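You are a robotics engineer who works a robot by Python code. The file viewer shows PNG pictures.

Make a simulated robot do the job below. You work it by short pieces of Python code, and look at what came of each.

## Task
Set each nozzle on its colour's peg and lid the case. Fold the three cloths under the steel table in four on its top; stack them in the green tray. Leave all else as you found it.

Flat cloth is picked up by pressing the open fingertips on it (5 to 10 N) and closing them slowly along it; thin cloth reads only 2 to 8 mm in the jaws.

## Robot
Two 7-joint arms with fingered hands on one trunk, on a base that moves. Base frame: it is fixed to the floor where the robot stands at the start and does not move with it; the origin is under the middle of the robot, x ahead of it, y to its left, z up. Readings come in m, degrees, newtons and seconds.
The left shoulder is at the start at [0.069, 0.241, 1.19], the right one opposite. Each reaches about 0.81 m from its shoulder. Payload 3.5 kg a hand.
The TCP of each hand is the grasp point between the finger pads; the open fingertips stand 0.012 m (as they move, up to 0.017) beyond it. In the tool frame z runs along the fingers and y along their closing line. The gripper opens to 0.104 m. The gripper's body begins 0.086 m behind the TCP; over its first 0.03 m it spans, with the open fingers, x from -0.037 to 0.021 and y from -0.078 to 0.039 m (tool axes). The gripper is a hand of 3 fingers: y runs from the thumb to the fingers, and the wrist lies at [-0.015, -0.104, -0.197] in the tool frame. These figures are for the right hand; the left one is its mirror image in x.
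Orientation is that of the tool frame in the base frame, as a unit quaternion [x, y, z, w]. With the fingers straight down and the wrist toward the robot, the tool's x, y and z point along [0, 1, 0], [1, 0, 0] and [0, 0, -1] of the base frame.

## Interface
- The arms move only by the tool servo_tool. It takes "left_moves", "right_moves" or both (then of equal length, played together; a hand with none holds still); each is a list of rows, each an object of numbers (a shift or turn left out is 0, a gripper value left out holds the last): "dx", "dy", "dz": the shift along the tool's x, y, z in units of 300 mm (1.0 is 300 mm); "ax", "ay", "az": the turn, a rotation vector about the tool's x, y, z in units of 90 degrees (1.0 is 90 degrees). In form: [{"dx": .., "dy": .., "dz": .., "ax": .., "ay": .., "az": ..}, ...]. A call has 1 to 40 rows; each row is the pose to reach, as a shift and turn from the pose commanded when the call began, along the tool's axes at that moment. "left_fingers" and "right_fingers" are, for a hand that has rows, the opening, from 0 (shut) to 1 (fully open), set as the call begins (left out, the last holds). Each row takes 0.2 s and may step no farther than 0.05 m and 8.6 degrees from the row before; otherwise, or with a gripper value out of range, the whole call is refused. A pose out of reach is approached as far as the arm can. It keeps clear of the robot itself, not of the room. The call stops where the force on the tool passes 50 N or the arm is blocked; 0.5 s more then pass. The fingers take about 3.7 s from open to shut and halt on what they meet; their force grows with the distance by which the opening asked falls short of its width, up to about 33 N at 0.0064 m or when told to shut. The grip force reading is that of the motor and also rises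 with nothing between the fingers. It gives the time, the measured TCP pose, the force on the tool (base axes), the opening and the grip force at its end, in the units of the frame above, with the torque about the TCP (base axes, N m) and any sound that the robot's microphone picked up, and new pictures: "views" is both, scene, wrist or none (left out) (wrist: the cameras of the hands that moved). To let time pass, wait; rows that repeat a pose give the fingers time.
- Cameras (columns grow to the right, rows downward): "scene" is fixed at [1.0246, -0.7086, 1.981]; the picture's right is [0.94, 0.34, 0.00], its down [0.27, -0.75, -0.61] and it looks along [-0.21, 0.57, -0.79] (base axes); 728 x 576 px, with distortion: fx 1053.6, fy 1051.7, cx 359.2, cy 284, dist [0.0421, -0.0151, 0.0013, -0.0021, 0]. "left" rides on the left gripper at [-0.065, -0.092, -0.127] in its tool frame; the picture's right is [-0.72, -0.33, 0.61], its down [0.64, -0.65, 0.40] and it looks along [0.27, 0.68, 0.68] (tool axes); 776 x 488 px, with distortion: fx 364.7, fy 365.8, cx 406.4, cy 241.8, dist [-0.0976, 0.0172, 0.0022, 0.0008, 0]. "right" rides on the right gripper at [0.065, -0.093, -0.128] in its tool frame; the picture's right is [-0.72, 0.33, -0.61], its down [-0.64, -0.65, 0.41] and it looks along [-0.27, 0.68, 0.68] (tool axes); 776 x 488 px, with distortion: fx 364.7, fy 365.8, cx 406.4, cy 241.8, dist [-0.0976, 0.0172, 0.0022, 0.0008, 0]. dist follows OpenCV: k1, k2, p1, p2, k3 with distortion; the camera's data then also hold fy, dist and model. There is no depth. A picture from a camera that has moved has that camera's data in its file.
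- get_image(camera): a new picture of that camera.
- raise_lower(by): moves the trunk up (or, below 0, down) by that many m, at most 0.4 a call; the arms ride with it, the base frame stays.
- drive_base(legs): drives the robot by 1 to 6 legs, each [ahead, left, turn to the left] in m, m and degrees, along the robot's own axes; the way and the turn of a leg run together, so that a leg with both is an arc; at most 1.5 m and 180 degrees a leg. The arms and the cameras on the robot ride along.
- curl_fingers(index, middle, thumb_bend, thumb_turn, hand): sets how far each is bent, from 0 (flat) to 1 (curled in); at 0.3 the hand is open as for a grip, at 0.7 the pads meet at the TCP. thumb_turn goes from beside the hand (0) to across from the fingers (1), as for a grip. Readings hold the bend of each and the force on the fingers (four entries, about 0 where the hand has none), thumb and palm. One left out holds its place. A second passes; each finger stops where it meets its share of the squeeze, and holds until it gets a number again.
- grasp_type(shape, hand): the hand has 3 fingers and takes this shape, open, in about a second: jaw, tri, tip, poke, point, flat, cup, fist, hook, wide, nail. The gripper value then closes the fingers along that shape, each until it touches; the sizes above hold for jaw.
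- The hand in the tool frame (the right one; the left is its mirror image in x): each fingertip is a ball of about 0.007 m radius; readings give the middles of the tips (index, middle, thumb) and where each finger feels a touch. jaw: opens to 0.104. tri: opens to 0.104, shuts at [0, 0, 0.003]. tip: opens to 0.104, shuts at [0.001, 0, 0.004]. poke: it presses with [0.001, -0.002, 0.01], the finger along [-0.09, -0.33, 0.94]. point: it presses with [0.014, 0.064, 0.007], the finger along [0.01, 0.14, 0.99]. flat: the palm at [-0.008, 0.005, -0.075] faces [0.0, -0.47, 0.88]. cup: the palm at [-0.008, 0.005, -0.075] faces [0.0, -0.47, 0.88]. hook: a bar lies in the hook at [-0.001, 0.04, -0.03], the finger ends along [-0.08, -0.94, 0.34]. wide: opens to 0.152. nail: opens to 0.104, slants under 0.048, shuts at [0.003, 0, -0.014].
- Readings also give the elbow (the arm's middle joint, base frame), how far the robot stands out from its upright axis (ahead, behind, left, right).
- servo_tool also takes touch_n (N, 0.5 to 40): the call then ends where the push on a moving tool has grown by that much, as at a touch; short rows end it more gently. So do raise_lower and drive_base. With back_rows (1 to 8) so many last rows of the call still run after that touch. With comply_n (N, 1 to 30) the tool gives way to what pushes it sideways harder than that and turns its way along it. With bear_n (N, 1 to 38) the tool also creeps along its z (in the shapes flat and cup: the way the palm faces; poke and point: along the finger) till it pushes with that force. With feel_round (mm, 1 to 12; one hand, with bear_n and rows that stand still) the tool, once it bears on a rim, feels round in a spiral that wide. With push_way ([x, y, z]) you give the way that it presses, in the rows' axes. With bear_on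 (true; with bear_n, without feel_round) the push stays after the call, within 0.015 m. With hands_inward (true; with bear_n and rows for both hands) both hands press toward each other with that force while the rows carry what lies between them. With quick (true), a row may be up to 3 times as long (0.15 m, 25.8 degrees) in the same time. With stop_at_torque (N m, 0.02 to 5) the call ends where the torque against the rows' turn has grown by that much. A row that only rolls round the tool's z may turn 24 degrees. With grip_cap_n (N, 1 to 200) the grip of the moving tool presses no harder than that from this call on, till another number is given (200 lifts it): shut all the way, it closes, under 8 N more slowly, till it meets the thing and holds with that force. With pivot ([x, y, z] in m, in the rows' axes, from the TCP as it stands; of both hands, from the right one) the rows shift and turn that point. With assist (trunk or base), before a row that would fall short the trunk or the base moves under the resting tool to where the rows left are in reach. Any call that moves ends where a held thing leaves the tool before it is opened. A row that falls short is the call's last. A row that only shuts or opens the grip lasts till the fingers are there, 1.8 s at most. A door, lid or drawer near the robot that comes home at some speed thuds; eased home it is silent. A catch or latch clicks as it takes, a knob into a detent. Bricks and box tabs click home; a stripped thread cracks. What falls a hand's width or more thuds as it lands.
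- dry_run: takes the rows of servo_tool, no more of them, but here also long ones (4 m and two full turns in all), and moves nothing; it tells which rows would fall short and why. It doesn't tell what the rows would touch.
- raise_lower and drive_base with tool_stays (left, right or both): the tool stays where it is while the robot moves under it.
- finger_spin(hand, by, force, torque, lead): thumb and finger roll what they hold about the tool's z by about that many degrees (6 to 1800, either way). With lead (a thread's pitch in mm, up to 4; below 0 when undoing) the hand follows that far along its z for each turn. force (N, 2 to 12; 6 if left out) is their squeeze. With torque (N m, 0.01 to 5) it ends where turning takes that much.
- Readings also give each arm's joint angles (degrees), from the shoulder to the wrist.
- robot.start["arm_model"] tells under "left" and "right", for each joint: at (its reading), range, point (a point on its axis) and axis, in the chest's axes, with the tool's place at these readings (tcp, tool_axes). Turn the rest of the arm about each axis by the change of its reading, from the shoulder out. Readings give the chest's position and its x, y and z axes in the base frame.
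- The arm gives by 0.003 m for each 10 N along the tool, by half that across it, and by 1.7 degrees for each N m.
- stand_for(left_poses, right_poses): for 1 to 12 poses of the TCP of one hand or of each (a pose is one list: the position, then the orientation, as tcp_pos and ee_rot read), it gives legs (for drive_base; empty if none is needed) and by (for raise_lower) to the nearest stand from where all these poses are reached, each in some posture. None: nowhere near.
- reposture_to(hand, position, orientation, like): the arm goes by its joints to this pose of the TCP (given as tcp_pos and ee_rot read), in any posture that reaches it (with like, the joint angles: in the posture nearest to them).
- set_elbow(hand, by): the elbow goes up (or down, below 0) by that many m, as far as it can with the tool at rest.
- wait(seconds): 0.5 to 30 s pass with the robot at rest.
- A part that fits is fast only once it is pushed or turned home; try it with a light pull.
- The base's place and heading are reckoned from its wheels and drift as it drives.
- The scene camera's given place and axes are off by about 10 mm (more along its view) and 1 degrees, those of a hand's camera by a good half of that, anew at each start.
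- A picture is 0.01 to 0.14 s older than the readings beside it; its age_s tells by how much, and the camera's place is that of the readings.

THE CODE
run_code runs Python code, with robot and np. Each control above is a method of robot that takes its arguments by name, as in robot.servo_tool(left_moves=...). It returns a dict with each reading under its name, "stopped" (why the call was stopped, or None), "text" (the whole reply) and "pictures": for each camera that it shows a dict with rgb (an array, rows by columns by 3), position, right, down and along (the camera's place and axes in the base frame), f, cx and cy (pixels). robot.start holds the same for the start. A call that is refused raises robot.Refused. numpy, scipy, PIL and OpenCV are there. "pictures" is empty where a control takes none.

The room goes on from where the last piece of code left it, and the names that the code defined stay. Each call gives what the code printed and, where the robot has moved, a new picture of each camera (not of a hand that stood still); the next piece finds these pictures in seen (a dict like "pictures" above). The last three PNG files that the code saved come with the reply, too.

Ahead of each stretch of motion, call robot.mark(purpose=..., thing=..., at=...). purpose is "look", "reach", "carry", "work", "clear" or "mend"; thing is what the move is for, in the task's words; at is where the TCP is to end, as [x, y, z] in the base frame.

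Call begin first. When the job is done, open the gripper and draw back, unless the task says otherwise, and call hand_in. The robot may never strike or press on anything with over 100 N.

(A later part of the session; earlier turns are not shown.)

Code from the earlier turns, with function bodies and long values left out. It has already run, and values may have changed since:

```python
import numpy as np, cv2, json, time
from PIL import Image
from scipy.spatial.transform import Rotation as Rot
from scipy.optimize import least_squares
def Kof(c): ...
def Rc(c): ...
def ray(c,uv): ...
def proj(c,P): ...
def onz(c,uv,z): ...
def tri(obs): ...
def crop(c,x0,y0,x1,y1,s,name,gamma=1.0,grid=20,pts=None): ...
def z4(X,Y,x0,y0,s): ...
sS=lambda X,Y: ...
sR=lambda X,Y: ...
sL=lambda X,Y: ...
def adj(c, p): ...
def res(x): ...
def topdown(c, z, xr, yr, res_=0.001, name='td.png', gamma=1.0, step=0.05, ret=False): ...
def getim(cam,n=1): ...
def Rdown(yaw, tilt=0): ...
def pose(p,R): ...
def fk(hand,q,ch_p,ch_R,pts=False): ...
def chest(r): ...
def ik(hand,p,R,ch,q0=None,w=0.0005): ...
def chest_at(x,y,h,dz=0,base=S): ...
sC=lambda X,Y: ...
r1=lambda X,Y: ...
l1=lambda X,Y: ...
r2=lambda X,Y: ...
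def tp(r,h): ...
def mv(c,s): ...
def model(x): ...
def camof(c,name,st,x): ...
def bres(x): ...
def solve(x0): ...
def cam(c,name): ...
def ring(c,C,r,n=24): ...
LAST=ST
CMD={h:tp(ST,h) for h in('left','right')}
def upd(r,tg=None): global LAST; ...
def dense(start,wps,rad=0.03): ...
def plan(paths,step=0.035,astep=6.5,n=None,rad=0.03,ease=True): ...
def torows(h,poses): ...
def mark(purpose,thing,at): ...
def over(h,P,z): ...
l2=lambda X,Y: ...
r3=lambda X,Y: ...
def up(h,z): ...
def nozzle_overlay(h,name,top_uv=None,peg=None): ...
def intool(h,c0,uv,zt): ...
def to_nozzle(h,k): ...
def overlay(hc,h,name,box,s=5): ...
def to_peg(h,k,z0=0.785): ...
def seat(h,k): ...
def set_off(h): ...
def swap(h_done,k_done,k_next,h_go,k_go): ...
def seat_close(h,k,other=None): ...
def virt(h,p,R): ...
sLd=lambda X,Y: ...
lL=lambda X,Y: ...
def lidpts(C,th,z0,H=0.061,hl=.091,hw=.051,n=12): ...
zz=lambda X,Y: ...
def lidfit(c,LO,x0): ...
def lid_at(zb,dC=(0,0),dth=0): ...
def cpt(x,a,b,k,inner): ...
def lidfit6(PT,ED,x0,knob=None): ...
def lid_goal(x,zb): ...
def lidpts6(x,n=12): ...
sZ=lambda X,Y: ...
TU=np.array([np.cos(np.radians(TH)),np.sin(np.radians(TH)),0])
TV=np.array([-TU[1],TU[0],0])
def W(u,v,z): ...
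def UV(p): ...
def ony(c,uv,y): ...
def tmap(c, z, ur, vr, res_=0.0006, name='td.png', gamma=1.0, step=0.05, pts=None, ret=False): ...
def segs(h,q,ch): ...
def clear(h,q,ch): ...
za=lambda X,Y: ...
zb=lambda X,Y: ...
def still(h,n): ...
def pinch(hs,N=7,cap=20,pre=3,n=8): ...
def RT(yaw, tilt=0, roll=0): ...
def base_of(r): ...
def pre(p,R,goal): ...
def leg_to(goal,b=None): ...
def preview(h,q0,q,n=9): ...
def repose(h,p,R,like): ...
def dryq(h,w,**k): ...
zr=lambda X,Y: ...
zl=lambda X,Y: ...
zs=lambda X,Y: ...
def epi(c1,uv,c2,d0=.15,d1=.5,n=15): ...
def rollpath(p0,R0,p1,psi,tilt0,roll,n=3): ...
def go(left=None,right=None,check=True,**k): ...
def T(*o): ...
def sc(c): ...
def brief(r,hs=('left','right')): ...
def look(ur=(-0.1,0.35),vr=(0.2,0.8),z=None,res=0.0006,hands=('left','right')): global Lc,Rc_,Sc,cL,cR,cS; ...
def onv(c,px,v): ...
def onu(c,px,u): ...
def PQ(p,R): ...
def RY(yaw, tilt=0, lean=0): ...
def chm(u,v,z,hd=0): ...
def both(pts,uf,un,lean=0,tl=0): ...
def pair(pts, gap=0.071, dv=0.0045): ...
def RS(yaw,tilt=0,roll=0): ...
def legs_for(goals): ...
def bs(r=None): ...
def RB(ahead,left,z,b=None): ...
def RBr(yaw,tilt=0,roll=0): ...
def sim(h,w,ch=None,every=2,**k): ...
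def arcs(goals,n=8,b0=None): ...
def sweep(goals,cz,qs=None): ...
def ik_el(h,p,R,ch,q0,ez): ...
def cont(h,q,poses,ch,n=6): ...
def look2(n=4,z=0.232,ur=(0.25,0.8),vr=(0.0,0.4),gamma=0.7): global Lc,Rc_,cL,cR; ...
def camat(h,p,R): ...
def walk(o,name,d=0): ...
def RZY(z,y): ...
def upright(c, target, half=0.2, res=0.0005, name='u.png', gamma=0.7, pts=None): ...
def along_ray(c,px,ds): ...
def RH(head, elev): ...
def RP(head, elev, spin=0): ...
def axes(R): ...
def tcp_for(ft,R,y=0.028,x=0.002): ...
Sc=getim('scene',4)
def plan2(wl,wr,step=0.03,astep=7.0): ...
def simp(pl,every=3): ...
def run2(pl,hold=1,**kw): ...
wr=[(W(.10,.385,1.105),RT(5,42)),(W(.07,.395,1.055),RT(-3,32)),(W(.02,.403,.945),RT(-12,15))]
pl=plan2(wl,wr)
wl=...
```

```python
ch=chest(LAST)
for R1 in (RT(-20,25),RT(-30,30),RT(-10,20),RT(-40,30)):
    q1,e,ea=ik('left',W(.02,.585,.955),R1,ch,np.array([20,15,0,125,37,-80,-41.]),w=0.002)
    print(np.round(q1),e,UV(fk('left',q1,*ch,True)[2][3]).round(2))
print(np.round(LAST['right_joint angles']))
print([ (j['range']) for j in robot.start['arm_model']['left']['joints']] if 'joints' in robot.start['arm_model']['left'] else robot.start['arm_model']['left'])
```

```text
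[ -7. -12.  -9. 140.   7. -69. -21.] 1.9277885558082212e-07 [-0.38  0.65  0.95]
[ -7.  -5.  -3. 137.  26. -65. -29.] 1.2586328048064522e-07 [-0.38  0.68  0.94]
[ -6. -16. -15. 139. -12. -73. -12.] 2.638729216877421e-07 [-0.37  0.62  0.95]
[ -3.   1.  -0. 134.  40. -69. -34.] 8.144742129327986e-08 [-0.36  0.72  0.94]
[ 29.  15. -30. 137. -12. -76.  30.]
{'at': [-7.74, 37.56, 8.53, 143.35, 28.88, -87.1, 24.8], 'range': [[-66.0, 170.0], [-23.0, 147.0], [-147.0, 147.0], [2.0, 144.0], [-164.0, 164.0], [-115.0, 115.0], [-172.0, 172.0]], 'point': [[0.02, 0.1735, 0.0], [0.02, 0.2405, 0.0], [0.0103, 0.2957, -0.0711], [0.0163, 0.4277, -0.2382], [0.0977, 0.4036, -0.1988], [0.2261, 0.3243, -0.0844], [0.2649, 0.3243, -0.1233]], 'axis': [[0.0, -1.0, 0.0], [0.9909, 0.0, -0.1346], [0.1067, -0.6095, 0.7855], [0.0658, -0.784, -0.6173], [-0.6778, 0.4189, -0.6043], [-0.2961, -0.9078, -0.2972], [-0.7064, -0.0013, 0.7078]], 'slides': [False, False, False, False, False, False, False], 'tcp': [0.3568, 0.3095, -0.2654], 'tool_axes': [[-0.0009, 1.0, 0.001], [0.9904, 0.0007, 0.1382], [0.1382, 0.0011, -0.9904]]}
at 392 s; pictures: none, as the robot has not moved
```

```python
def jroll(h,qT,Ps,mid=None):
    # wrist joints go straight to qT's; the arm joints keep the TCP on the points Ps
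    ch=chest(LAST);q0=np.array(LAST[h+'_joint angles'],float);out=[];qs=[]
    n=len(Ps);L=np.r_[0,np.cumsum([np.linalg.norm(Ps[i]-(Ps[i-1] if i else CMD[h][0])) for i in range(n)])];t=np.linspace(0,1,n+1)[1:]
    if mid is not None: t=mid
    for i,p in enumerate(Ps):
        qr=q0+(qT-q0)*t[i]
        def f(a):
            q=np.r_[a,qr[4:]];P,_=fk(h,q,*ch);return np.r_[(P-p)*100,0.02*np.radians(a-qr[:4])]
        a=least_squares(f,qr[:4],x_scale=50).x;q=np.r_[a,qr[4:]];qs.append(q);out.append((p,fk(h,q,*ch)[1]))
    return out,qs
ch=chest(LAST)
def tv(d): return np.array([d@TU,d@TV,d[2]]).round(2)
for R1 in (RT(-20,25),RT(-35,30)):
    q1,e,ea=ik('left',W(.02,.585,.955),R1,ch,np.array([25,25,-55,125,0,-60,20.]),w=0.002)
    print('target',np.round(q1),e,UV(fk('left',q1,*ch,True)[2][3]).round(2))
    Ps=[x[0] for x in pl['left']]
    o,qs=jroll('left',q1,Ps)
    for i in list(range(0,len(Ps),3))+[len(Ps)-1]:
        dA=pl['right'][i][0]-Ps[i];dA/=np.linalg.norm(dA)
        print(i,np.round(qs[i]).astype(int),'z',tv(o[i][1][:,2]),'y',tv(o[i][1][:,1]),'toA',tv(dA),'A in tool',(o[i][1].T@dA).round(2),clear('left',qs[i],ch))
```

```text
target [ 11.  34. -37. 140.  -1. -66.  36.] 9.946379389755382e-08 [-0.3   0.87  0.98]
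0 [ 28   3 -75  67  74  49 122] z [ 0.49 -0.38  0.78] y [ 0.76 -0.26 -0.6 ] toA [ 0.19 -0.1   0.98] A in tool [-0.15 -0.41  0.9 ] (0.126, 'wrist0')
3 [ 24  13 -68  79  66  37 113] z [ 0.38 -0.59  0.71] y [ 0.81 -0.16 -0.57] toA [ 0.25 -0.21  0.95] A in tool [-0.34 -0.31  0.89] (0.134, 'wrist0')
6 [ 21  22 -62  89  58  25 103] z [ 0.25 -0.79  0.56] y [ 0.88 -0.05 -0.47] toA [ 0.28 -0.32  0.9 ] A in tool [-0.53 -0.16  0.83] (0.148, 'wrist0')
9 [ 19  29 -55  98  50  12  94] z [ 0.14 -0.94  0.31] y [ 0.95  0.05 -0.31] toA [ 0.28 -0.45  0.85] A in tool [-0.69 -0.01  0.73] (0.173, 'wrist0')
12 [ 18  36 -48 107  42   0  85] z [ 0.09 -1.    0.  ] y [ 0.99  0.09 -0.08] toA [ 0.26 -0.59  0.76] A in tool [-0.78  0.14  0.61] (0.209, 'wrist0')
15 [ 16  41 -42 116  33 -12  76] z [ 0.1  -0.94 -0.32] y [0.99 0.06 0.14] toA [ 0.22 -0.73  0.65] A in tool [-0.82  0.26  0.51] (0.242, 'hand0')
18 [ 15  44 -38 123  25 -25  66] z [ 0.17 -0.8  -0.58] y [ 0.95 -0.03  0.32] toA [ 0.17 -0.84  0.52] A in tool [-0.85  0.35  0.4 ] (0.26, 'hand0')
21 [ 13  44 -35 130  17 -37  57] z [ 0.26 -0.61 -0.75] y [ 0.9  -0.13  0.42] toA [ 0.13 -0.92  0.37] A in tool [-0.86  0.39  0.32] (0.271, 'hand0')
24 [ 12  41 -35 136   9 -50  48] z [ 0.35 -0.41 -0.84] y [ 0.86 -0.23  0.46] toA [ 0.07 -0.99  0.15] A in tool [-0.89  0.35  0.3 ] (0.277, 'hand0')
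27 [ 11  36 -36 140   1 -62  39] z [ 0.41 -0.21 -0.89] y [ 0.84 -0.29  0.45] toA [ 0.01 -1.   -0.08] A in tool [-0.92  0.26  0.29] (0.281, 'hand0')
28 [ 12  34 -37 141  -1 -66  36] z [ 0.42 -0.15 -0.9 ] y [ 0.84 -0.31  0.44] toA [-0.   -0.99 -0.11] A in tool [-0.93  0.26  0.25] (0.282, 'hand0')
target [ 13.  48. -38. 136.  13. -43.  32.] 1.6854049151990356e-07 [-0.29  0.93  1.03]
0 [ 29   3 -76  67  74  50 122] z [ 0.49 -0.37  0.79] y [ 0.76 -0.26 -0.6 ] toA [ 0.19 -0.1   0.98] A in tool [-0.15 -0.41  0.9 ] (0.126, 'wrist0')
3 [ 25  12 -70  78  68  40 112] z [ 0.39 -0.56  0.73] y [ 0.81 -0.16 -0.56] toA [ 0.25 -0.21  0.95] A in tool [-0.31 -0.3   0.9 ] (0.132, 'wrist0')
6 [ 22  21 -65  87  61  30 102] z [ 0.28 -0.75  0.6 ] y [ 0.88 -0.05 -0.47] toA [ 0.28 -0.32  0.9 ] A in tool [-0.48 -0.16  0.86] (0.143, 'wrist0')
9 [ 20  29 -59  95  54  20  93] z [ 0.17 -0.9   0.4 ] y [ 0.95  0.05 -0.31] toA [ 0.28 -0.45  0.85] A in tool [-0.61 -0.01  0.79] (0.161, 'wrist0')
12 [ 19  36 -53 103  48  10  83] z [ 0.11 -0.99  0.13] y [ 0.99  0.1  -0.1 ] toA [ 0.26 -0.59  0.76] A in tool [-0.7   0.13  0.71] (0.188, 'wrist0')
15 [ 18  42 -48 110  41   0  74] z [ 0.09 -0.98 -0.18] y [0.99 0.07 0.13] toA [ 0.22 -0.73  0.65] A in tool [-0.74  0.25  0.62] (0.225, 'wrist0')
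18 [ 17  47 -43 118  35 -10  64] z [ 0.13 -0.88 -0.45] y [ 0.94 -0.03  0.33] toA [ 0.17 -0.84  0.52] A in tool [-0.77  0.36  0.53] (0.251, 'hand0')
21 [ 17  50 -40 124  28 -20  55] z [ 0.21 -0.72 -0.66] y [ 0.87 -0.17  0.46] toA [ 0.13 -0.92  0.37] A in tool [-0.78  0.44  0.45] (0.264, 'hand0')
24 [ 15  51 -38 130  21 -29  45] z [ 0.3  -0.54 -0.79] y [ 0.79 -0.33  0.52] toA [ 0.07 -0.99  0.15] A in tool [-0.78  0.45  0.43] (0.273, 'hand0')
27 [ 14  49 -37 136  15 -39  35] z [ 0.4  -0.35 -0.85] y [ 0.71 -0.46  0.52] toA [ 0.01 -1.   -0.08] A in tool [-0.8   0.43  0.42] (0.277, 'hand0')
28 [ 14  48 -37 137  13 -43  32] z [ 0.43 -0.29 -0.86] y [ 0.7  -0.5   0.52] toA [-0.   -0.99 -0.11] A in tool [-0.81  0.44  0.38] (0.278, 'hand0')
at 392 s; pictures: none, as the robot has not moved
```

```python
q1,e,ea=ik('left',W(.02,.585,.955),RT(-35,30,-8),ch,np.array([25,25,-55,125,0,-60,20.]),w=0.002)
N=len(pl['left']);v=np.ones(N);v[0]=.5;v[-1]=.35;v[-2]=.7;tt=np.cumsum(v)/v.sum()
o,qs=jroll('left',q1,[x[0] for x in pl['left']],tt)
pl2={'left':o,'right':pl['right']}
print([round(np.degrees(Rot.from_matrix(b[1]@a[1].T).magnitude()),1) for a,b in zip([CMD['left']]+o[:-1],o)])
simp(pl2,2)
```

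```text
[np.float64(1.8), np.float64(4.2), np.float64(4.6), np.float64(5.0), np.float64(5.3), np.float64(5.6), np.float64(5.9), np.float64(6.1), np.float64(6.3), np.float64(6.5), np.float64(6.7), np.float64(6.9), np.float64(7.1), np.float64(7.2), np.float64(7.2), np.float64(7.3), np.float64(7.2), np.float64(7.1), np.float64(6.9), np.float64(6.7), np.float64(6.6), np.float64(6.4), np.float64(6.2), np.float64(6.0), np.float64(5.8), np.float64(5.6), np.float64(5.3), np.float64(3.6), np.float64(1.7)]
l 0 [ 29   2 -77  66  76  53 123] [-0.22  0.7   0.96] 0.0 (0.127, 'wrist0')
l 2 [ 29   9 -78  74  76  49 115] [-0.22  0.74  0.96] 0.0 (0.131, 'wrist0')
l 4 [ 30  16 -78  81  76  44 107] [-0.22  0.77  0.97] 0.0 (0.136, 'wrist0')
l 6 [ 30  23 -77  87  76  40  98] [-0.22  0.81  0.98] 0.0 (0.143, 'wrist0')
l 8 [ 31  29 -76  92  76  35  89] [-0.22  0.84  0.99] 0.0 (0.153, 'wrist0')
l 10 [ 32  35 -75  97  76  30  78] [-0.22  0.87  1.  ] 0.0 (0.166, 'wrist0')
l 12 [ 32  41 -72 102  77  24  66] [-0.23  0.89  1.02] 0.0 (0.185, 'wrist0')
l 14 [ 31  46 -68 107  82  17  50] [-0.24  0.91  1.03] 0.0 (0.207, 'wrist0')
l 16 [ 33  51 -68 112  98  13  24] [-0.24  0.93  1.06] 0.0 (0.231, 'wrist0')
l 18 [ 45  57 -79 116 116  17   0] [-0.22  0.95  1.09] 0.0 (0.248, 'hand0')
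l 20 [ 57  60 -91 121 129  21 -21] [-0.21  0.96  1.13] 0.0 (0.258, 'hand0')
l 22 [  67   62 -101  125  140   25  -39] [-0.2   0.97  1.15] 0.0 (0.266, 'hand0')
l 24 [  76   62 -109  129  148   30  -55] [-0.19  0.97  1.17] 0.0 (0.272, 'hand0')
l 26 [  82   62 -115  133  154   36  -69] [-0.19  0.97  1.19] 0.0 (0.276, 'hand0')
l 28 [  85   61 -118  135  157   39  -75] [-0.18  0.97  1.19] 0.0 (0.278, 'hand0')
r 0 [ 29  15 -31 137 -12 -77  29] [-0.2   0.17  0.98] 0.0 (0.281, 'elbow0')
r 2 [ 29  13 -32 137 -14 -78  30] [-0.2   0.18  0.98] 0.0 (0.279, 'elbow0')
r 4 [ 29  12 -33 137 -16 -80  30] [-0.2   0.19  0.97] 0.0 (0.278, 'elbow0')
r 6 [ 29  11 -34 137 -18 -81  30] [-0.2   0.19  0.97] 0.0 (0.278, 'elbow0')
r 8 [ 28  10 -35 137 -20 -82  30] [-0.2   0.2   0.97] 0.0 (0.278, 'elbow0')
r 10 [ 28   9 -37 137 -22 -84  30] [-0.2   0.2   0.97] 0.0 (0.277, 'elbow0')
r 12 [ 28   7 -38 137 -24 -87  30] [-0.2   0.21  0.97] 0.0 (0.277, 'elbow0')
r 14 [ 27   6 -39 136 -27 -89  31] [-0.21  0.22  0.96] 0.0 (0.277, 'elbow0')
r 16 [ 26   5 -40 136 -29 -91  31] [-0.21  0.23  0.96] 0.0 (0.279, 'elbow0')
r 18 [ 24   4 -42 135 -31 -93  32] [-0.22  0.23  0.96] 0.0 (0.281, 'elbow0')
r 20 [ 23   3 -42 134 -33 -96  33] [-0.23  0.24  0.96] 0.0 (0.283, 'elbow0')
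r 22 [ 21   2 -43 133 -34 -97  35] [-0.24  0.25  0.95] 0.0 (0.288, 'elbow0')
r 24 [ 18   1 -44 131 -35 -98  37] [-0.25  0.25  0.95] 0.0 (0.294, 'elbow0')
r 26 [ 15   1 -44 129 -36 -99  40] [-0.27  0.25  0.94] 0.0 (0.284, 'hand0')
r 28 [ 13   1 -45 128 -37 -98  41] [-0.28  0.25  0.94] 0.0 (0.268, 'hand0')
sep [0.18, 0.18, 0.179, 0.178, 0.177, 0.177, 0.176, 0.175, 0.175, 0.175, 0.175, 0.175, 0.175, 0.175, 0.175, 0.176, 0.176, 0.177, 0.177, 0.177, 0.177, 0.177, 0.176, 0.176, 0.177, 0.178, 0.18, 0.182, 0.183]
every row is in reach
at 392 s; pictures: scene
```

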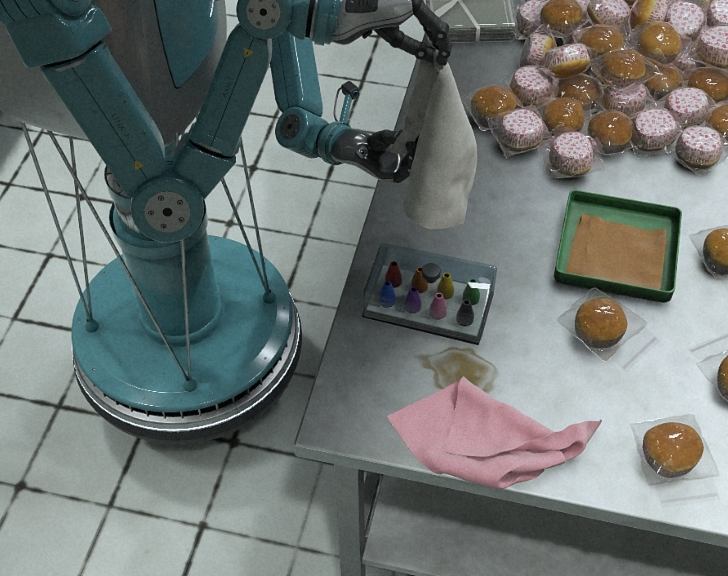

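```python
def jac(h,q,ch):
    P,R=fk(h,q,*ch);J=np.zeros((6,7))
    for i in range(7):
        d=np.zeros(7);d[i]=1e-3;P2,R2=fk(h,q+d,*ch);J[:3,i]=(P2-P)/1e-3;J[3:,i]=Rot.from_matrix(R2@R.T).as_rotvec()/1e-3
    return J
def jroll2(h,wT,Ps,tt,sub=4):
    ch=chest(LAST);q=np.array(LAST[h+'_joint angles'],float);w0=q[4:].copy();out=[];qs=[];pp=fk(h,q,*ch)[0];t0=0
    for i,p in enumerate(Ps):
        for k in range(1,sub+1):
            pk=pp+(p-pp)*k/sub;t=t0+(tt[i]-t0)*k/sub
            J=jac(h,q,ch);n=np.linalg.svd(J*np.r_[[10]*3,[1]*3][:,None])[2][-1]
            A=np.vstack([J[:3]*1e4,n[None]*10,np.eye(7)[4:]*np.array([1,3,1.])[:,None],np.eye(7)[:4]*0.25])
            b=np.r_[(pk-fk(h,q,*ch)[0])*1e4,0,((w0+(wT-w0)*t)-q[4:])*np.array([1,3,1.])*np.array([.3,1,.3]),np.zeros(4)]
            q=q+np.linalg.lstsq(A,b,rcond=None)[0]
        pp=p;t0=tt[i];qs.append(q.copy());out.append((p,fk(h,q,*ch)[1]))
    return out,qs
Ps=[x[0] for x in pl['left']]
for wT in ([0,-45,50],[10,-45,45],[-10,-45,60]):
    o,qs=jroll2('left',np.array(wT,float),Ps,tt)
    print(wT)
    for i in list(range(0,N,4)):
        print(i,np.round(qs[i]).astype(int),'z',tv(o[i][1][:,2]),'y',tv(o[i][1][:,1]))
print('want',tv(RT(-35,30,-8)[:,2]),tv(RT(-35,30,-8)[:,1]))
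```

```text
[0, -45, 50]
0 [ 30   3 -78  66  76  52 124] z [ 0.49 -0.36  0.79] y [ 0.75 -0.29 -0.59]
4 [ 41  24 -86  81  66  38 114] z [ 0.13 -0.8   0.59] y [ 0.86 -0.2  -0.46]
8 [ 53  37 -91  92  55  23 103] z [-0.14 -0.98  0.15] y [ 0.96 -0.17 -0.22]
12 [ 64  47 -95 103  44   9  92] z [-0.21 -0.92 -0.32] y [ 0.97 -0.24  0.06]
16 [ 69  54 -94 114  32  -5  81] z [-0.09 -0.74 -0.66] y [ 0.89 -0.36  0.28]
20 [ 73  58 -95 124  21 -20  71] z [ 0.11 -0.5  -0.86] y [ 0.75 -0.53  0.4 ]
24 [ 75  59 -98 132  10 -34  60] z [ 0.33 -0.24 -0.91] y [ 0.6 -0.7  0.4]
28 [  75   59 -102  138    1  -45   51] z [ 0.5  -0.07 -0.86] y [ 0.47 -0.81  0.35]
[10, -45, 45]
0 [ 30   3 -78  66  76  52 124] z [ 0.49 -0.36  0.79] y [ 0.75 -0.29 -0.59]
4 [ 40  23 -85  82  67  38 113] z [ 0.15 -0.79  0.6 ] y [ 0.85 -0.2  -0.48]
8 [ 51  37 -89  93  57  23 102] z [-0.11 -0.98  0.19] y [ 0.96 -0.15 -0.25]
12 [ 59  47 -91 103  48   9  90] z [-0.19 -0.95 -0.26] y [ 0.98 -0.2   0.02]
16 [ 65  55 -90 113  38  -5  79] z [-0.1  -0.78 -0.61] y [ 0.92 -0.3   0.24]
20 [ 73  58 -95 123  28 -20  67] z [ 0.07 -0.5  -0.86] y [ 0.78 -0.51  0.36]
24 [ 78  59 -99 131  19 -34  56] z [ 0.28 -0.23 -0.93] y [ 0.61 -0.71  0.36]
28 [  80   57 -102  137   11  -45   46] z [ 0.45 -0.05 -0.89] y [ 0.47 -0.83  0.28]
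[-10, -45, 60]
0 [ 30   3 -78  66  75  52 124] z [ 0.49 -0.37  0.79] y [ 0.75 -0.29 -0.59]
4 [ 42  24 -87  81  64  38 116] z [ 0.1  -0.81  0.58] y [ 0.86 -0.21 -0.45]
8 [ 56  37 -94  92  52  23 106] z [-0.18 -0.98  0.11] y [ 0.96 -0.2  -0.2 ]
12 [  70   47 -100  103   39    9   96] z [-0.24 -0.89 -0.38] y [ 0.96 -0.29  0.07]
16 [  75   54 -100  114   28   -5   86] z [-0.09 -0.71 -0.7 ] y [ 0.87 -0.4   0.28]
20 [ 72  59 -95 124  14 -20  78] z [ 0.13 -0.51 -0.85] y [ 0.76 -0.5   0.41]
24 [ 72  60 -97 133   1 -34  69] z [ 0.35 -0.29 -0.89] y [ 0.63 -0.63  0.45]
28 [ 70  60 -99 138  -9 -45  61] z [ 0.52 -0.13 -0.84] y [ 0.52 -0.73  0.44]
want [ 0.34 -0.39 -0.86] [ 0.75 -0.44  0.5 ]
at 392 s; pictures: none, as the robot has not moved
```

```python
o,qs=jroll2('left',np.array([-8,-35,68.]),Ps,tt)
print(tv(o[-1][1][:,2]),tv(o[-1][1][:,1]))
pl2={'left':o,'right':pl['right']}
print(np.round([np.degrees(Rot.from_matrix(b[1]@a[1].T).magnitude()) for a,b in zip([CMD['left']]+o[:-1],o)],1))
simp(pl2,2)
```

```text
[ 0.43 -0.26 -0.87] [ 0.58 -0.66  0.48]
[3.4 7.9 9.3 9.4 9.2 9.  8.7 8.5 8.3 8.1 7.9 7.8 7.7 7.6 7.5 7.4 6.8 5.4 4.2 4.2 4.7 5.1 5.1 5.  4.9 4.8 4.6 3.6 2.3]
l 0 [ 30   3 -78  66  75  52 124] [-0.21  0.7   0.97] 0.0 (0.123, 'wrist0')
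l 2 [ 35  14 -83  74  71  46 121] [-0.19  0.76  0.98] 0.0 (0.117, 'wrist0')
l 4 [ 41  23 -87  80  64  39 117] [-0.17  0.81  1.  ] 0.0 (0.123, 'wrist0')
l 6 [ 48  30 -90  85  58  33 113] [-0.16  0.84  1.03] 0.0 (0.144, 'wrist0')
l 8 [ 54  37 -94  90  52  26 108] [-0.15  0.87  1.07] 0.0 (0.174, 'wrist0')
l 10 [ 61  42 -97  95  46  20 104] [-0.15  0.9   1.1 ] 0.0 (0.208, 'wrist0')
l 12 [  68   46 -100  101   40   13  100] [-0.14  0.91  1.13] 0.0 (0.237, 'hand0')
l 14 [  75   50 -103  106   34    7   96] [-0.14  0.93  1.15] 0.0 (0.253, 'hand0')
l 16 [  80   53 -107  111   29    1   91] [-0.15  0.94  1.18] 0.0 (0.266, 'hand0')
l 18 [  77   56 -102  116   23   -6   87] [-0.17  0.95  1.17] 0.0 (0.272, 'hand0')
l 20 [ 73  59 -97 121  15 -12  84] [-0.18  0.96  1.16] 0.0 (0.275, 'hand0')
l 22 [ 72  61 -96 125   9 -19  80] [-0.19  0.97  1.16] 0.0 (0.278, 'hand0')
l 24 [ 71  62 -96 130   3 -25  76] [-0.2   0.97  1.17] 0.0 (0.28, 'hand0')
l 26 [ 70  63 -97 134  -3 -32  72] [-0.2   0.97  1.16] 0.0 (0.28, 'hand0')
l 28 [ 69  63 -98 135  -7 -35  69] [-0.2   0.97  1.16] 0.0 (0.279, 'hand0')
r 0 [ 29  15 -31 137 -12 -77  29] [-0.2   0.17  0.98] 0.0 (0.281, 'elbow0')
r 2 [ 29  13 -32 137 -14 -78  30] [-0.2   0.18  0.98] 0.0 (0.279, 'elbow0')
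r 4 [ 29  12 -33 137 -16 -80  30] [-0.2   0.19  0.97] 0.0 (0.278, 'elbow0')
r 6 [ 29  11 -34 137 -18 -81  30] [-0.2   0.19  0.97] 0.0 (0.278, 'elbow0')
r 8 [ 28  10 -35 137 -20 -82  30] [-0.2   0.2   0.97] 0.0 (0.278, 'elbow0')
r 10 [ 28   9 -37 137 -22 -84  30] [-0.2   0.2   0.97] 0.0 (0.277, 'elbow0')
r 12 [ 28   7 -38 137 -24 -87  30] [-0.2   0.21  0.97] 0.0 (0.277, 'elbow0')
r 14 [ 27   6 -39 136 -27 -89  31] [-0.21  0.22  0.96] 0.0 (0.277, 'elbow0')
r 16 [ 26   5 -40 136 -29 -91  31] [-0.21  0.23  0.96] 0.0 (0.279, 'elbow0')
r 18 [ 24   4 -42 135 -31 -93  32] [-0.22  0.23  0.96] 0.0 (0.281, 'elbow0')
r 20 [ 23   3 -42 134 -33 -96  33] [-0.23  0.24  0.96] 0.0 (0.283, 'elbow0')
r 22 [ 21   2 -43 133 -34 -97  35] [-0.24  0.25  0.95] 0.0 (0.288, 'elbow0')
r 24 [ 18   1 -44 131 -35 -98  37] [-0.25  0.25  0.95] 0.0 (0.294, 'elbow0')
r 26 [ 15   1 -44 129 -36 -99  40] [-0.27  0.25  0.94] 0.0 (0.284, 'hand0')
r 28 [ 13   1 -45 128 -37 -98  41] [-0.28  0.25  0.94] 0.0 (0.268, 'hand0')
sep [0.18, 0.18, 0.179, 0.178, 0.177, 0.177, 0.176, 0.175, 0.175, 0.175, 0.175, 0.175, 0.175, 0.175, 0.175, 0.176, 0.176, 0.177, 0.177, 0.177, 0.177, 0.177, 0.176, 0.176, 0.177, 0.178, 0.18, 0.182, 0.183]
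left hand would fall short: row 28, 29 (row 28: joint 5, 7 at its end (1 is at the shoulder); short by 0.0 m and 51.0 degrees; another posture of the arm reaches the last pose; with assist the robot looks for a place from which the rows are in reach)
at 392 s; pictures: scene
```

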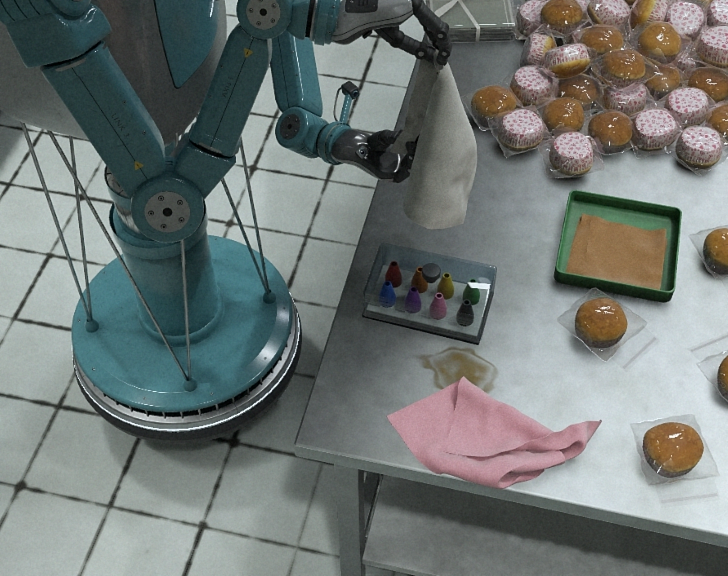

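```python
oB=o
q1,e,ea=ik('left',W(.02,.585,.955),oB[-1][1],ch,np.array([25,25,-55,125,0,-60,20.]),w=0.002);print(q1.round())
oA,_=jroll('left',q1,Ps,tt)
def blend(a): return [(p,Rot.from_rotvec(a*Rot.from_matrix(RB@RA.T).as_rotvec()).as_matrix()@RA) for (p,RA),(_,RB) in zip(oA,oB)]
print(np.round([np.degrees(Rot.from_matrix(a[1]@b[1].T).magnitude()) for a,b in zip(oA,oB)]))
tailL=[(W(-.035,.59,.86),RT(-35,25)),(W(.13,.59,.78),RT(-25,20)),(W(.13,.59,.73),RT(0,0))]
tailR=[(W(-.035,.405,.835),RT(-12,15)),(W(.13,.405,.76),RT(-12,5)),(W(.13,.38,.73),RT(0,0))]
for a in (-0.5,0,0.15,0.3,0.45,0.6,0.75,0.9):
    ol=blend(a)
    t=robot.dry_run(left_moves=torows('left',ol+tailL),right_moves=torows('right',pl['right']+tailR))['text'].split('\n')[0]
    print(a,t[:200])
```

```text
[ 22.  54. -46. 134.  19. -37.  24.]
[ 2.  5.  9. 13. 17. 20. 22. 24. 26. 27. 28. 28. 29. 29. 28. 28. 27. 25. 21. 17. 14. 12. 10.  8.  6.  4.  3.  2.  1.]
-0.5 left hand would fall short: row 28, 29, 30 (row 28: joint 5, 7 at its end (1 is at the shoulder); short by 0.001 m and 48.0 degrees; another posture of the arm reaches the last pose; with assist the r
0 left hand would fall short: row 28, 29, 30 (row 28: joint 5, 7 at its end (1 is at the shoulder); short by 0.001 m and 49.0 degrees; another posture of the arm reaches the last pose; with assist the r
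0.15 left hand would fall short: row 28, 29, 30 (row 28: joint 5, 7 at its end (1 is at the shoulder); short by 0.001 m and 49.0 degrees; another posture of the arm reaches the last pose; with assist the r
0.3 left hand would fall short: row 28, 29, 30 (row 28: joint 5, 7 at its end (1 is at the shoulder); short by 0.001 m and 49.0 degrees; another posture of the arm reaches the last pose; with assist the r
0.45 left hand would fall short: row 28, 29, 30 (row 28: joint 5, 7 at its end (1 is at the shoulder); short by 0.001 m and 49.0 degrees; another posture of the arm reaches the last pose; with assist the r
0.6 left hand would fall short: row 28, 29, 30 (row 28: joint 5, 7 at its end (1 is at the shoulder); short by 0.001 m and 50.0 degrees; another posture of the arm reaches the last pose; with assist the r
0.75 left hand would fall short: row 28, 29, 30 (row 28: joint 5, 7 at its end (1 is at the shoulder); short by 0.001 m and 50.0 degrees; another posture of the arm reaches the last pose; with assist the r
0.9 left hand would fall short: row 28, 29, 30 (row 28: joint 5, 7 at its end (1 is at the shoulder); short by 0.0 m and 51.0 degrees; another posture of the arm reaches the last pose; with assist the rob
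at 392 s; pictures: scene
```

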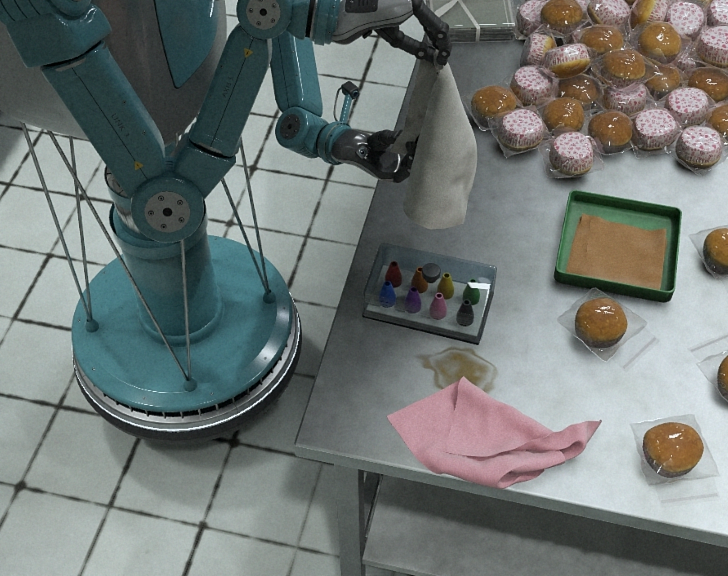

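```python
rows=torows('left',blend(0.5))
print(np.round([[r['ax'],r['ay'],r['az']] for r in rows[-6:]],2))
def torows_u(h,pl):
    rows=torows(h,pl);prev=np.zeros(3)
    for r in rows:
        a=np.array([r['ax'],r['ay'],r['az']]);n=np.linalg.norm(a)
        if n>1e-6:
            b=a*(1-4/n)
            if np.linalg.norm(b-prev)<np.linalg.norm(a-prev): a=b
        r['ax'],r['ay'],r['az']=map(float,a);prev=a
    return rows
for a in (-0.5,0,0.25,0.5,0.75,0.9):
    ol=blend(a)
    t=robot.dry_run(left_moves=torows_u('left',ol+tailL),right_moves=torows_u('right',pl['right']+tailR))['text'].split('\n')[0]
    print(a,t[:200])
```

```text
[[ 0.3   1.49  0.98]
 [ 0.31  1.54  1.02]
 [ 0.32  1.58  1.06]
 [ 0.34  1.62  1.1 ]
 [-0.34 -1.61 -1.09]
 [-0.34 -1.59 -1.09]]
-0.5 every row is in reach
0 every row is in reach
0.25 every row is in reach
0.5 every row is in reach
0.75 every row is in reach
0.9 every row is in reach
at 392 s; pictures: scene
```

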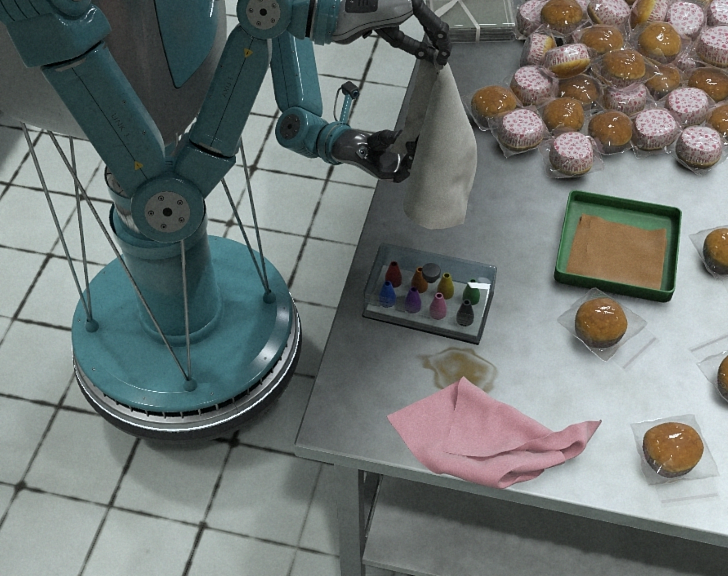

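```python
ol=blend(0.55)
print(np.round([np.degrees(Rot.from_matrix(b[1]@a[1].T).magnitude()) for a,b in zip([CMD['left']]+ol[:-1],ol)],1))
mark('work','grey cloth: spread it between both hands',W(.02,.585,.955))
r=run2({'left':ol[:13],'right':pl['right'][:13]},hold=0)
print(np.round(r['left_joint angles']),UV(np.array(r['left_elbow'])).round(2))
```

```text
[2.8 6.5 7.5 7.7 7.8 7.8 7.7 7.7 7.7 7.7 7.7 7.7 7.7 7.7 7.7 7.6 7.3 6.4 5.5 5.4 5.7 5.8 5.8 5.6 5.5 5.3 5.1 3.7 2.1]
t 395.0 stopped: None
  left uv [0.046  0.4907 0.9596] F [0.8, 0.0, 1.1] gap 0.0 grip 20.2 q [ 50.  46. -84. 102.  56.  14.  81.]
  right uv [0.091  0.388  1.0926] F [1.1, 1.0, -0.9] gap 0.0 grip 19.5 q [ 32.  13. -42. 137. -22. -90.  37.]
[ 50.  46. -84. 102.  56.  14.  81.] [-0.18  0.91  1.07]
at 395 s; pictures: scene, right, left
```

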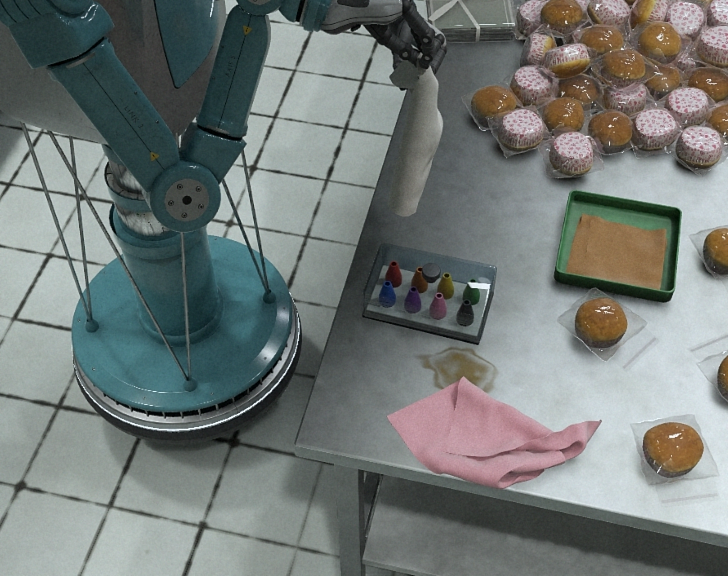

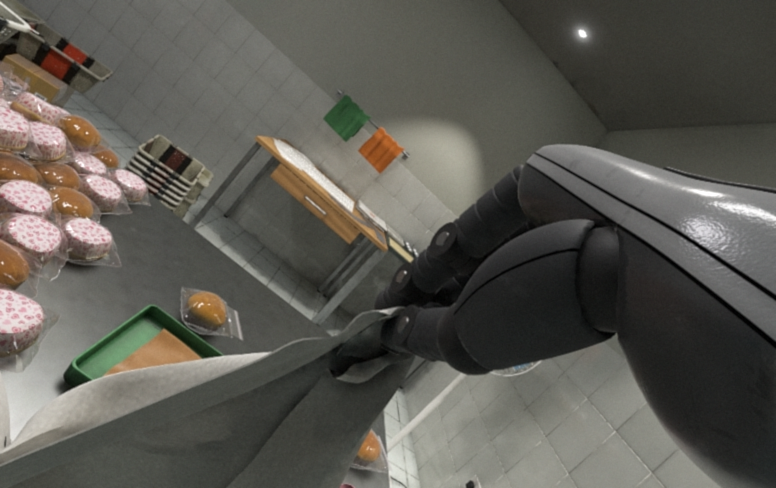

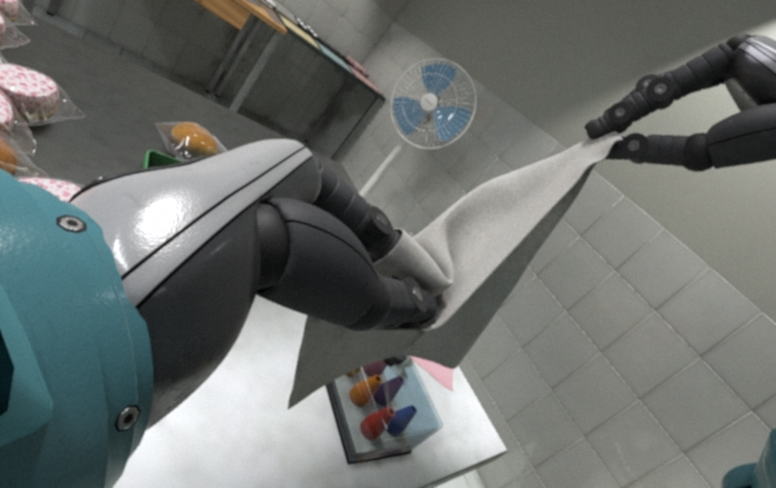

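```python
Ps2=Ps[13:];n2=len(Ps2);v=np.ones(n2);v[0]=.6;v[-1]=.35;v[-2]=.7;t2=np.cumsum(v)/v.sum()
for wT in ([20,-40,45],[10,-42,45],[0,-45,45]):
    o2,qs=jroll2('left',np.array(wT,float),Ps2,t2)
    print(wT,np.round(qs[-1]),tv(o2[-1][1][:,2]),tv(o2[-1][1][:,1]),np.round([np.degrees(Rot.from_matrix(b[1]@a[1].T).magnitude()) for a,b in zip([CMD['left']]+o2[:-1],o2)],1))
o2,qs=jroll2('left',np.array([12,-42,47.]),Ps2,t2)
pl3={'left':o2,'right':pl['right'][13:]};simp(pl3,2)
```

```text
[20, -40, 45] [ 68.  60. -88. 135.  21. -40.  46.] [ 0.32 -0.17 -0.93] [ 0.59 -0.73  0.33] [3.6 6.3 7.  6.9 6.4 6.4 6.6 6.6 6.5 6.3 6.2 6.  5.8 5.7 4.4 2.7]
[10, -42, 45] [ 62.  60. -85. 137.  11. -42.  46.] [ 0.42 -0.14 -0.9 ] [ 0.55 -0.74  0.38] [4.  7.2 8.2 8.  6.6 6.1 6.5 6.8 6.8 6.6 6.4 6.2 6.  5.7 4.4 2.7]
[0, -45, 45] [ 55.  60. -81. 138.   1. -45.  46.] [ 0.5  -0.12 -0.86] [ 0.53 -0.75  0.41] [4.4 8.1 9.3 8.9 6.5 6.  6.7 7.1 7.1 6.9 6.6 6.4 6.  5.7 4.4 2.7]
l 0 [ 51  48 -84 104  55  12  80] [-0.18  0.92  1.08] 0.0 (0.225, 'wrist0')
l 2 [ 57  53 -86 109  50   4  76] [-0.18  0.94  1.11] 0.0 (0.248, 'hand0')
l 4 [ 59  56 -85 113  45  -4  71] [-0.19  0.95  1.13] 0.0 (0.261, 'hand0')
l 6 [ 58  58 -81 118  38 -11  67] [-0.2   0.96  1.13] 0.0 (0.269, 'hand0')
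l 8 [ 60  60 -81 123  32 -19  63] [-0.2   0.96  1.14] 0.0 (0.276, 'hand0')
l 10 [ 61  61 -82 128  26 -26  58] [-0.2   0.96  1.14] 0.0 (0.281, 'hand0')
l 12 [ 62  61 -83 132  20 -34  53] [-0.2   0.97  1.15] 0.0 (0.283, 'hand0')
l 14 [ 63  61 -85 136  14 -41  49] [-0.2   0.96  1.15] 0.0 (0.283, 'hand0')
l 15 [ 63  60 -85 136  13 -42  48] [-0.2   0.96  1.14] 0.0 (0.283, 'hand0')
r 0 [ 32  12 -43 137 -23 -91  37] [-0.19  0.19  0.98] 0.0 (0.277, 'elbow0')
r 2 [ 31  11 -44 136 -25 -94  38] [-0.19  0.2   0.98] 0.0 (0.276, 'elbow0')
r 4 [ 30  10 -45 136 -27 -96  39] [-0.2   0.2   0.97] 0.0 (0.276, 'elbow0')
r 6 [ 29   9 -46 135 -29 -98  39] [-0.2   0.21  0.97] 0.0 (0.277, 'elbow0')
r 8 [  27    7  -47  134  -30 -101   40] [-0.21  0.22  0.96] 0.0 (0.278, 'elbow0')
r 10 [  25    6  -48  132  -31 -102   42] [-0.22  0.22  0.96] 0.0 (0.281, 'elbow0')
r 12 [  22    6  -48  130  -32 -103   45] [-0.24  0.22  0.95] 0.0 (0.287, 'elbow0')
r 14 [  19    6  -49  128  -33 -103   47] [-0.25  0.23  0.95] 0.0 (0.273, 'hand0')
r 15 [  19    6  -49  128  -33 -103   48] [-0.25  0.23  0.95] 0.0 (0.268, 'hand0')
sep [0.175, 0.175, 0.176, 0.176, 0.177, 0.177, 0.177, 0.177, 0.177, 0.176, 0.176, 0.177, 0.178, 0.18, 0.182, 0.183]
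every row is in reach
at 396 s; pictures: scene
```

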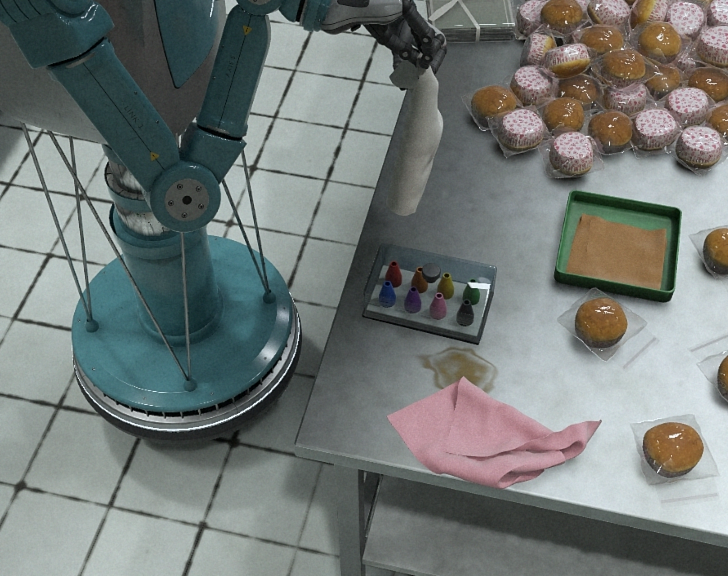

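```python
print(UV(CMD['left'][0]).round(3),UV(CMD['right'][0]).round(3))
assert abs(UV(CMD['left'][0])[1]-0.4907)<0.005
mark('work','grey cloth: spread it between both hands',W(.02,.585,.955))
r=run2(pl3,hold=1)
print(UV(np.array(r['left_elbow'])).round(2))
look()
Image.fromarray(Sc['rgb'][0:330,230:560]).resize((990,990),Image.LANCZOS).save('s.png')
```

```text
[0.046 0.492 0.96 ] [0.091 0.389 1.093]
t 399.8 stopped: None
  left uv [0.0199 0.5822 0.9658] F [0.9, -6.8, -0.6] gap 0.0 grip 20.2 q [ 60.  60. -83. 136.  13. -42.  46.]
  right uv [0.0201 0.4046 0.9457] F [-0.4, 7.5, 0.8] gap 0.0 grip 19.4 q [  18.    5.  -48.  128.  -33. -102.   47.]
[-0.2   0.96  1.14]
at 402 s; pictures: scene, right, left, td.png, lr.png, s.png
```

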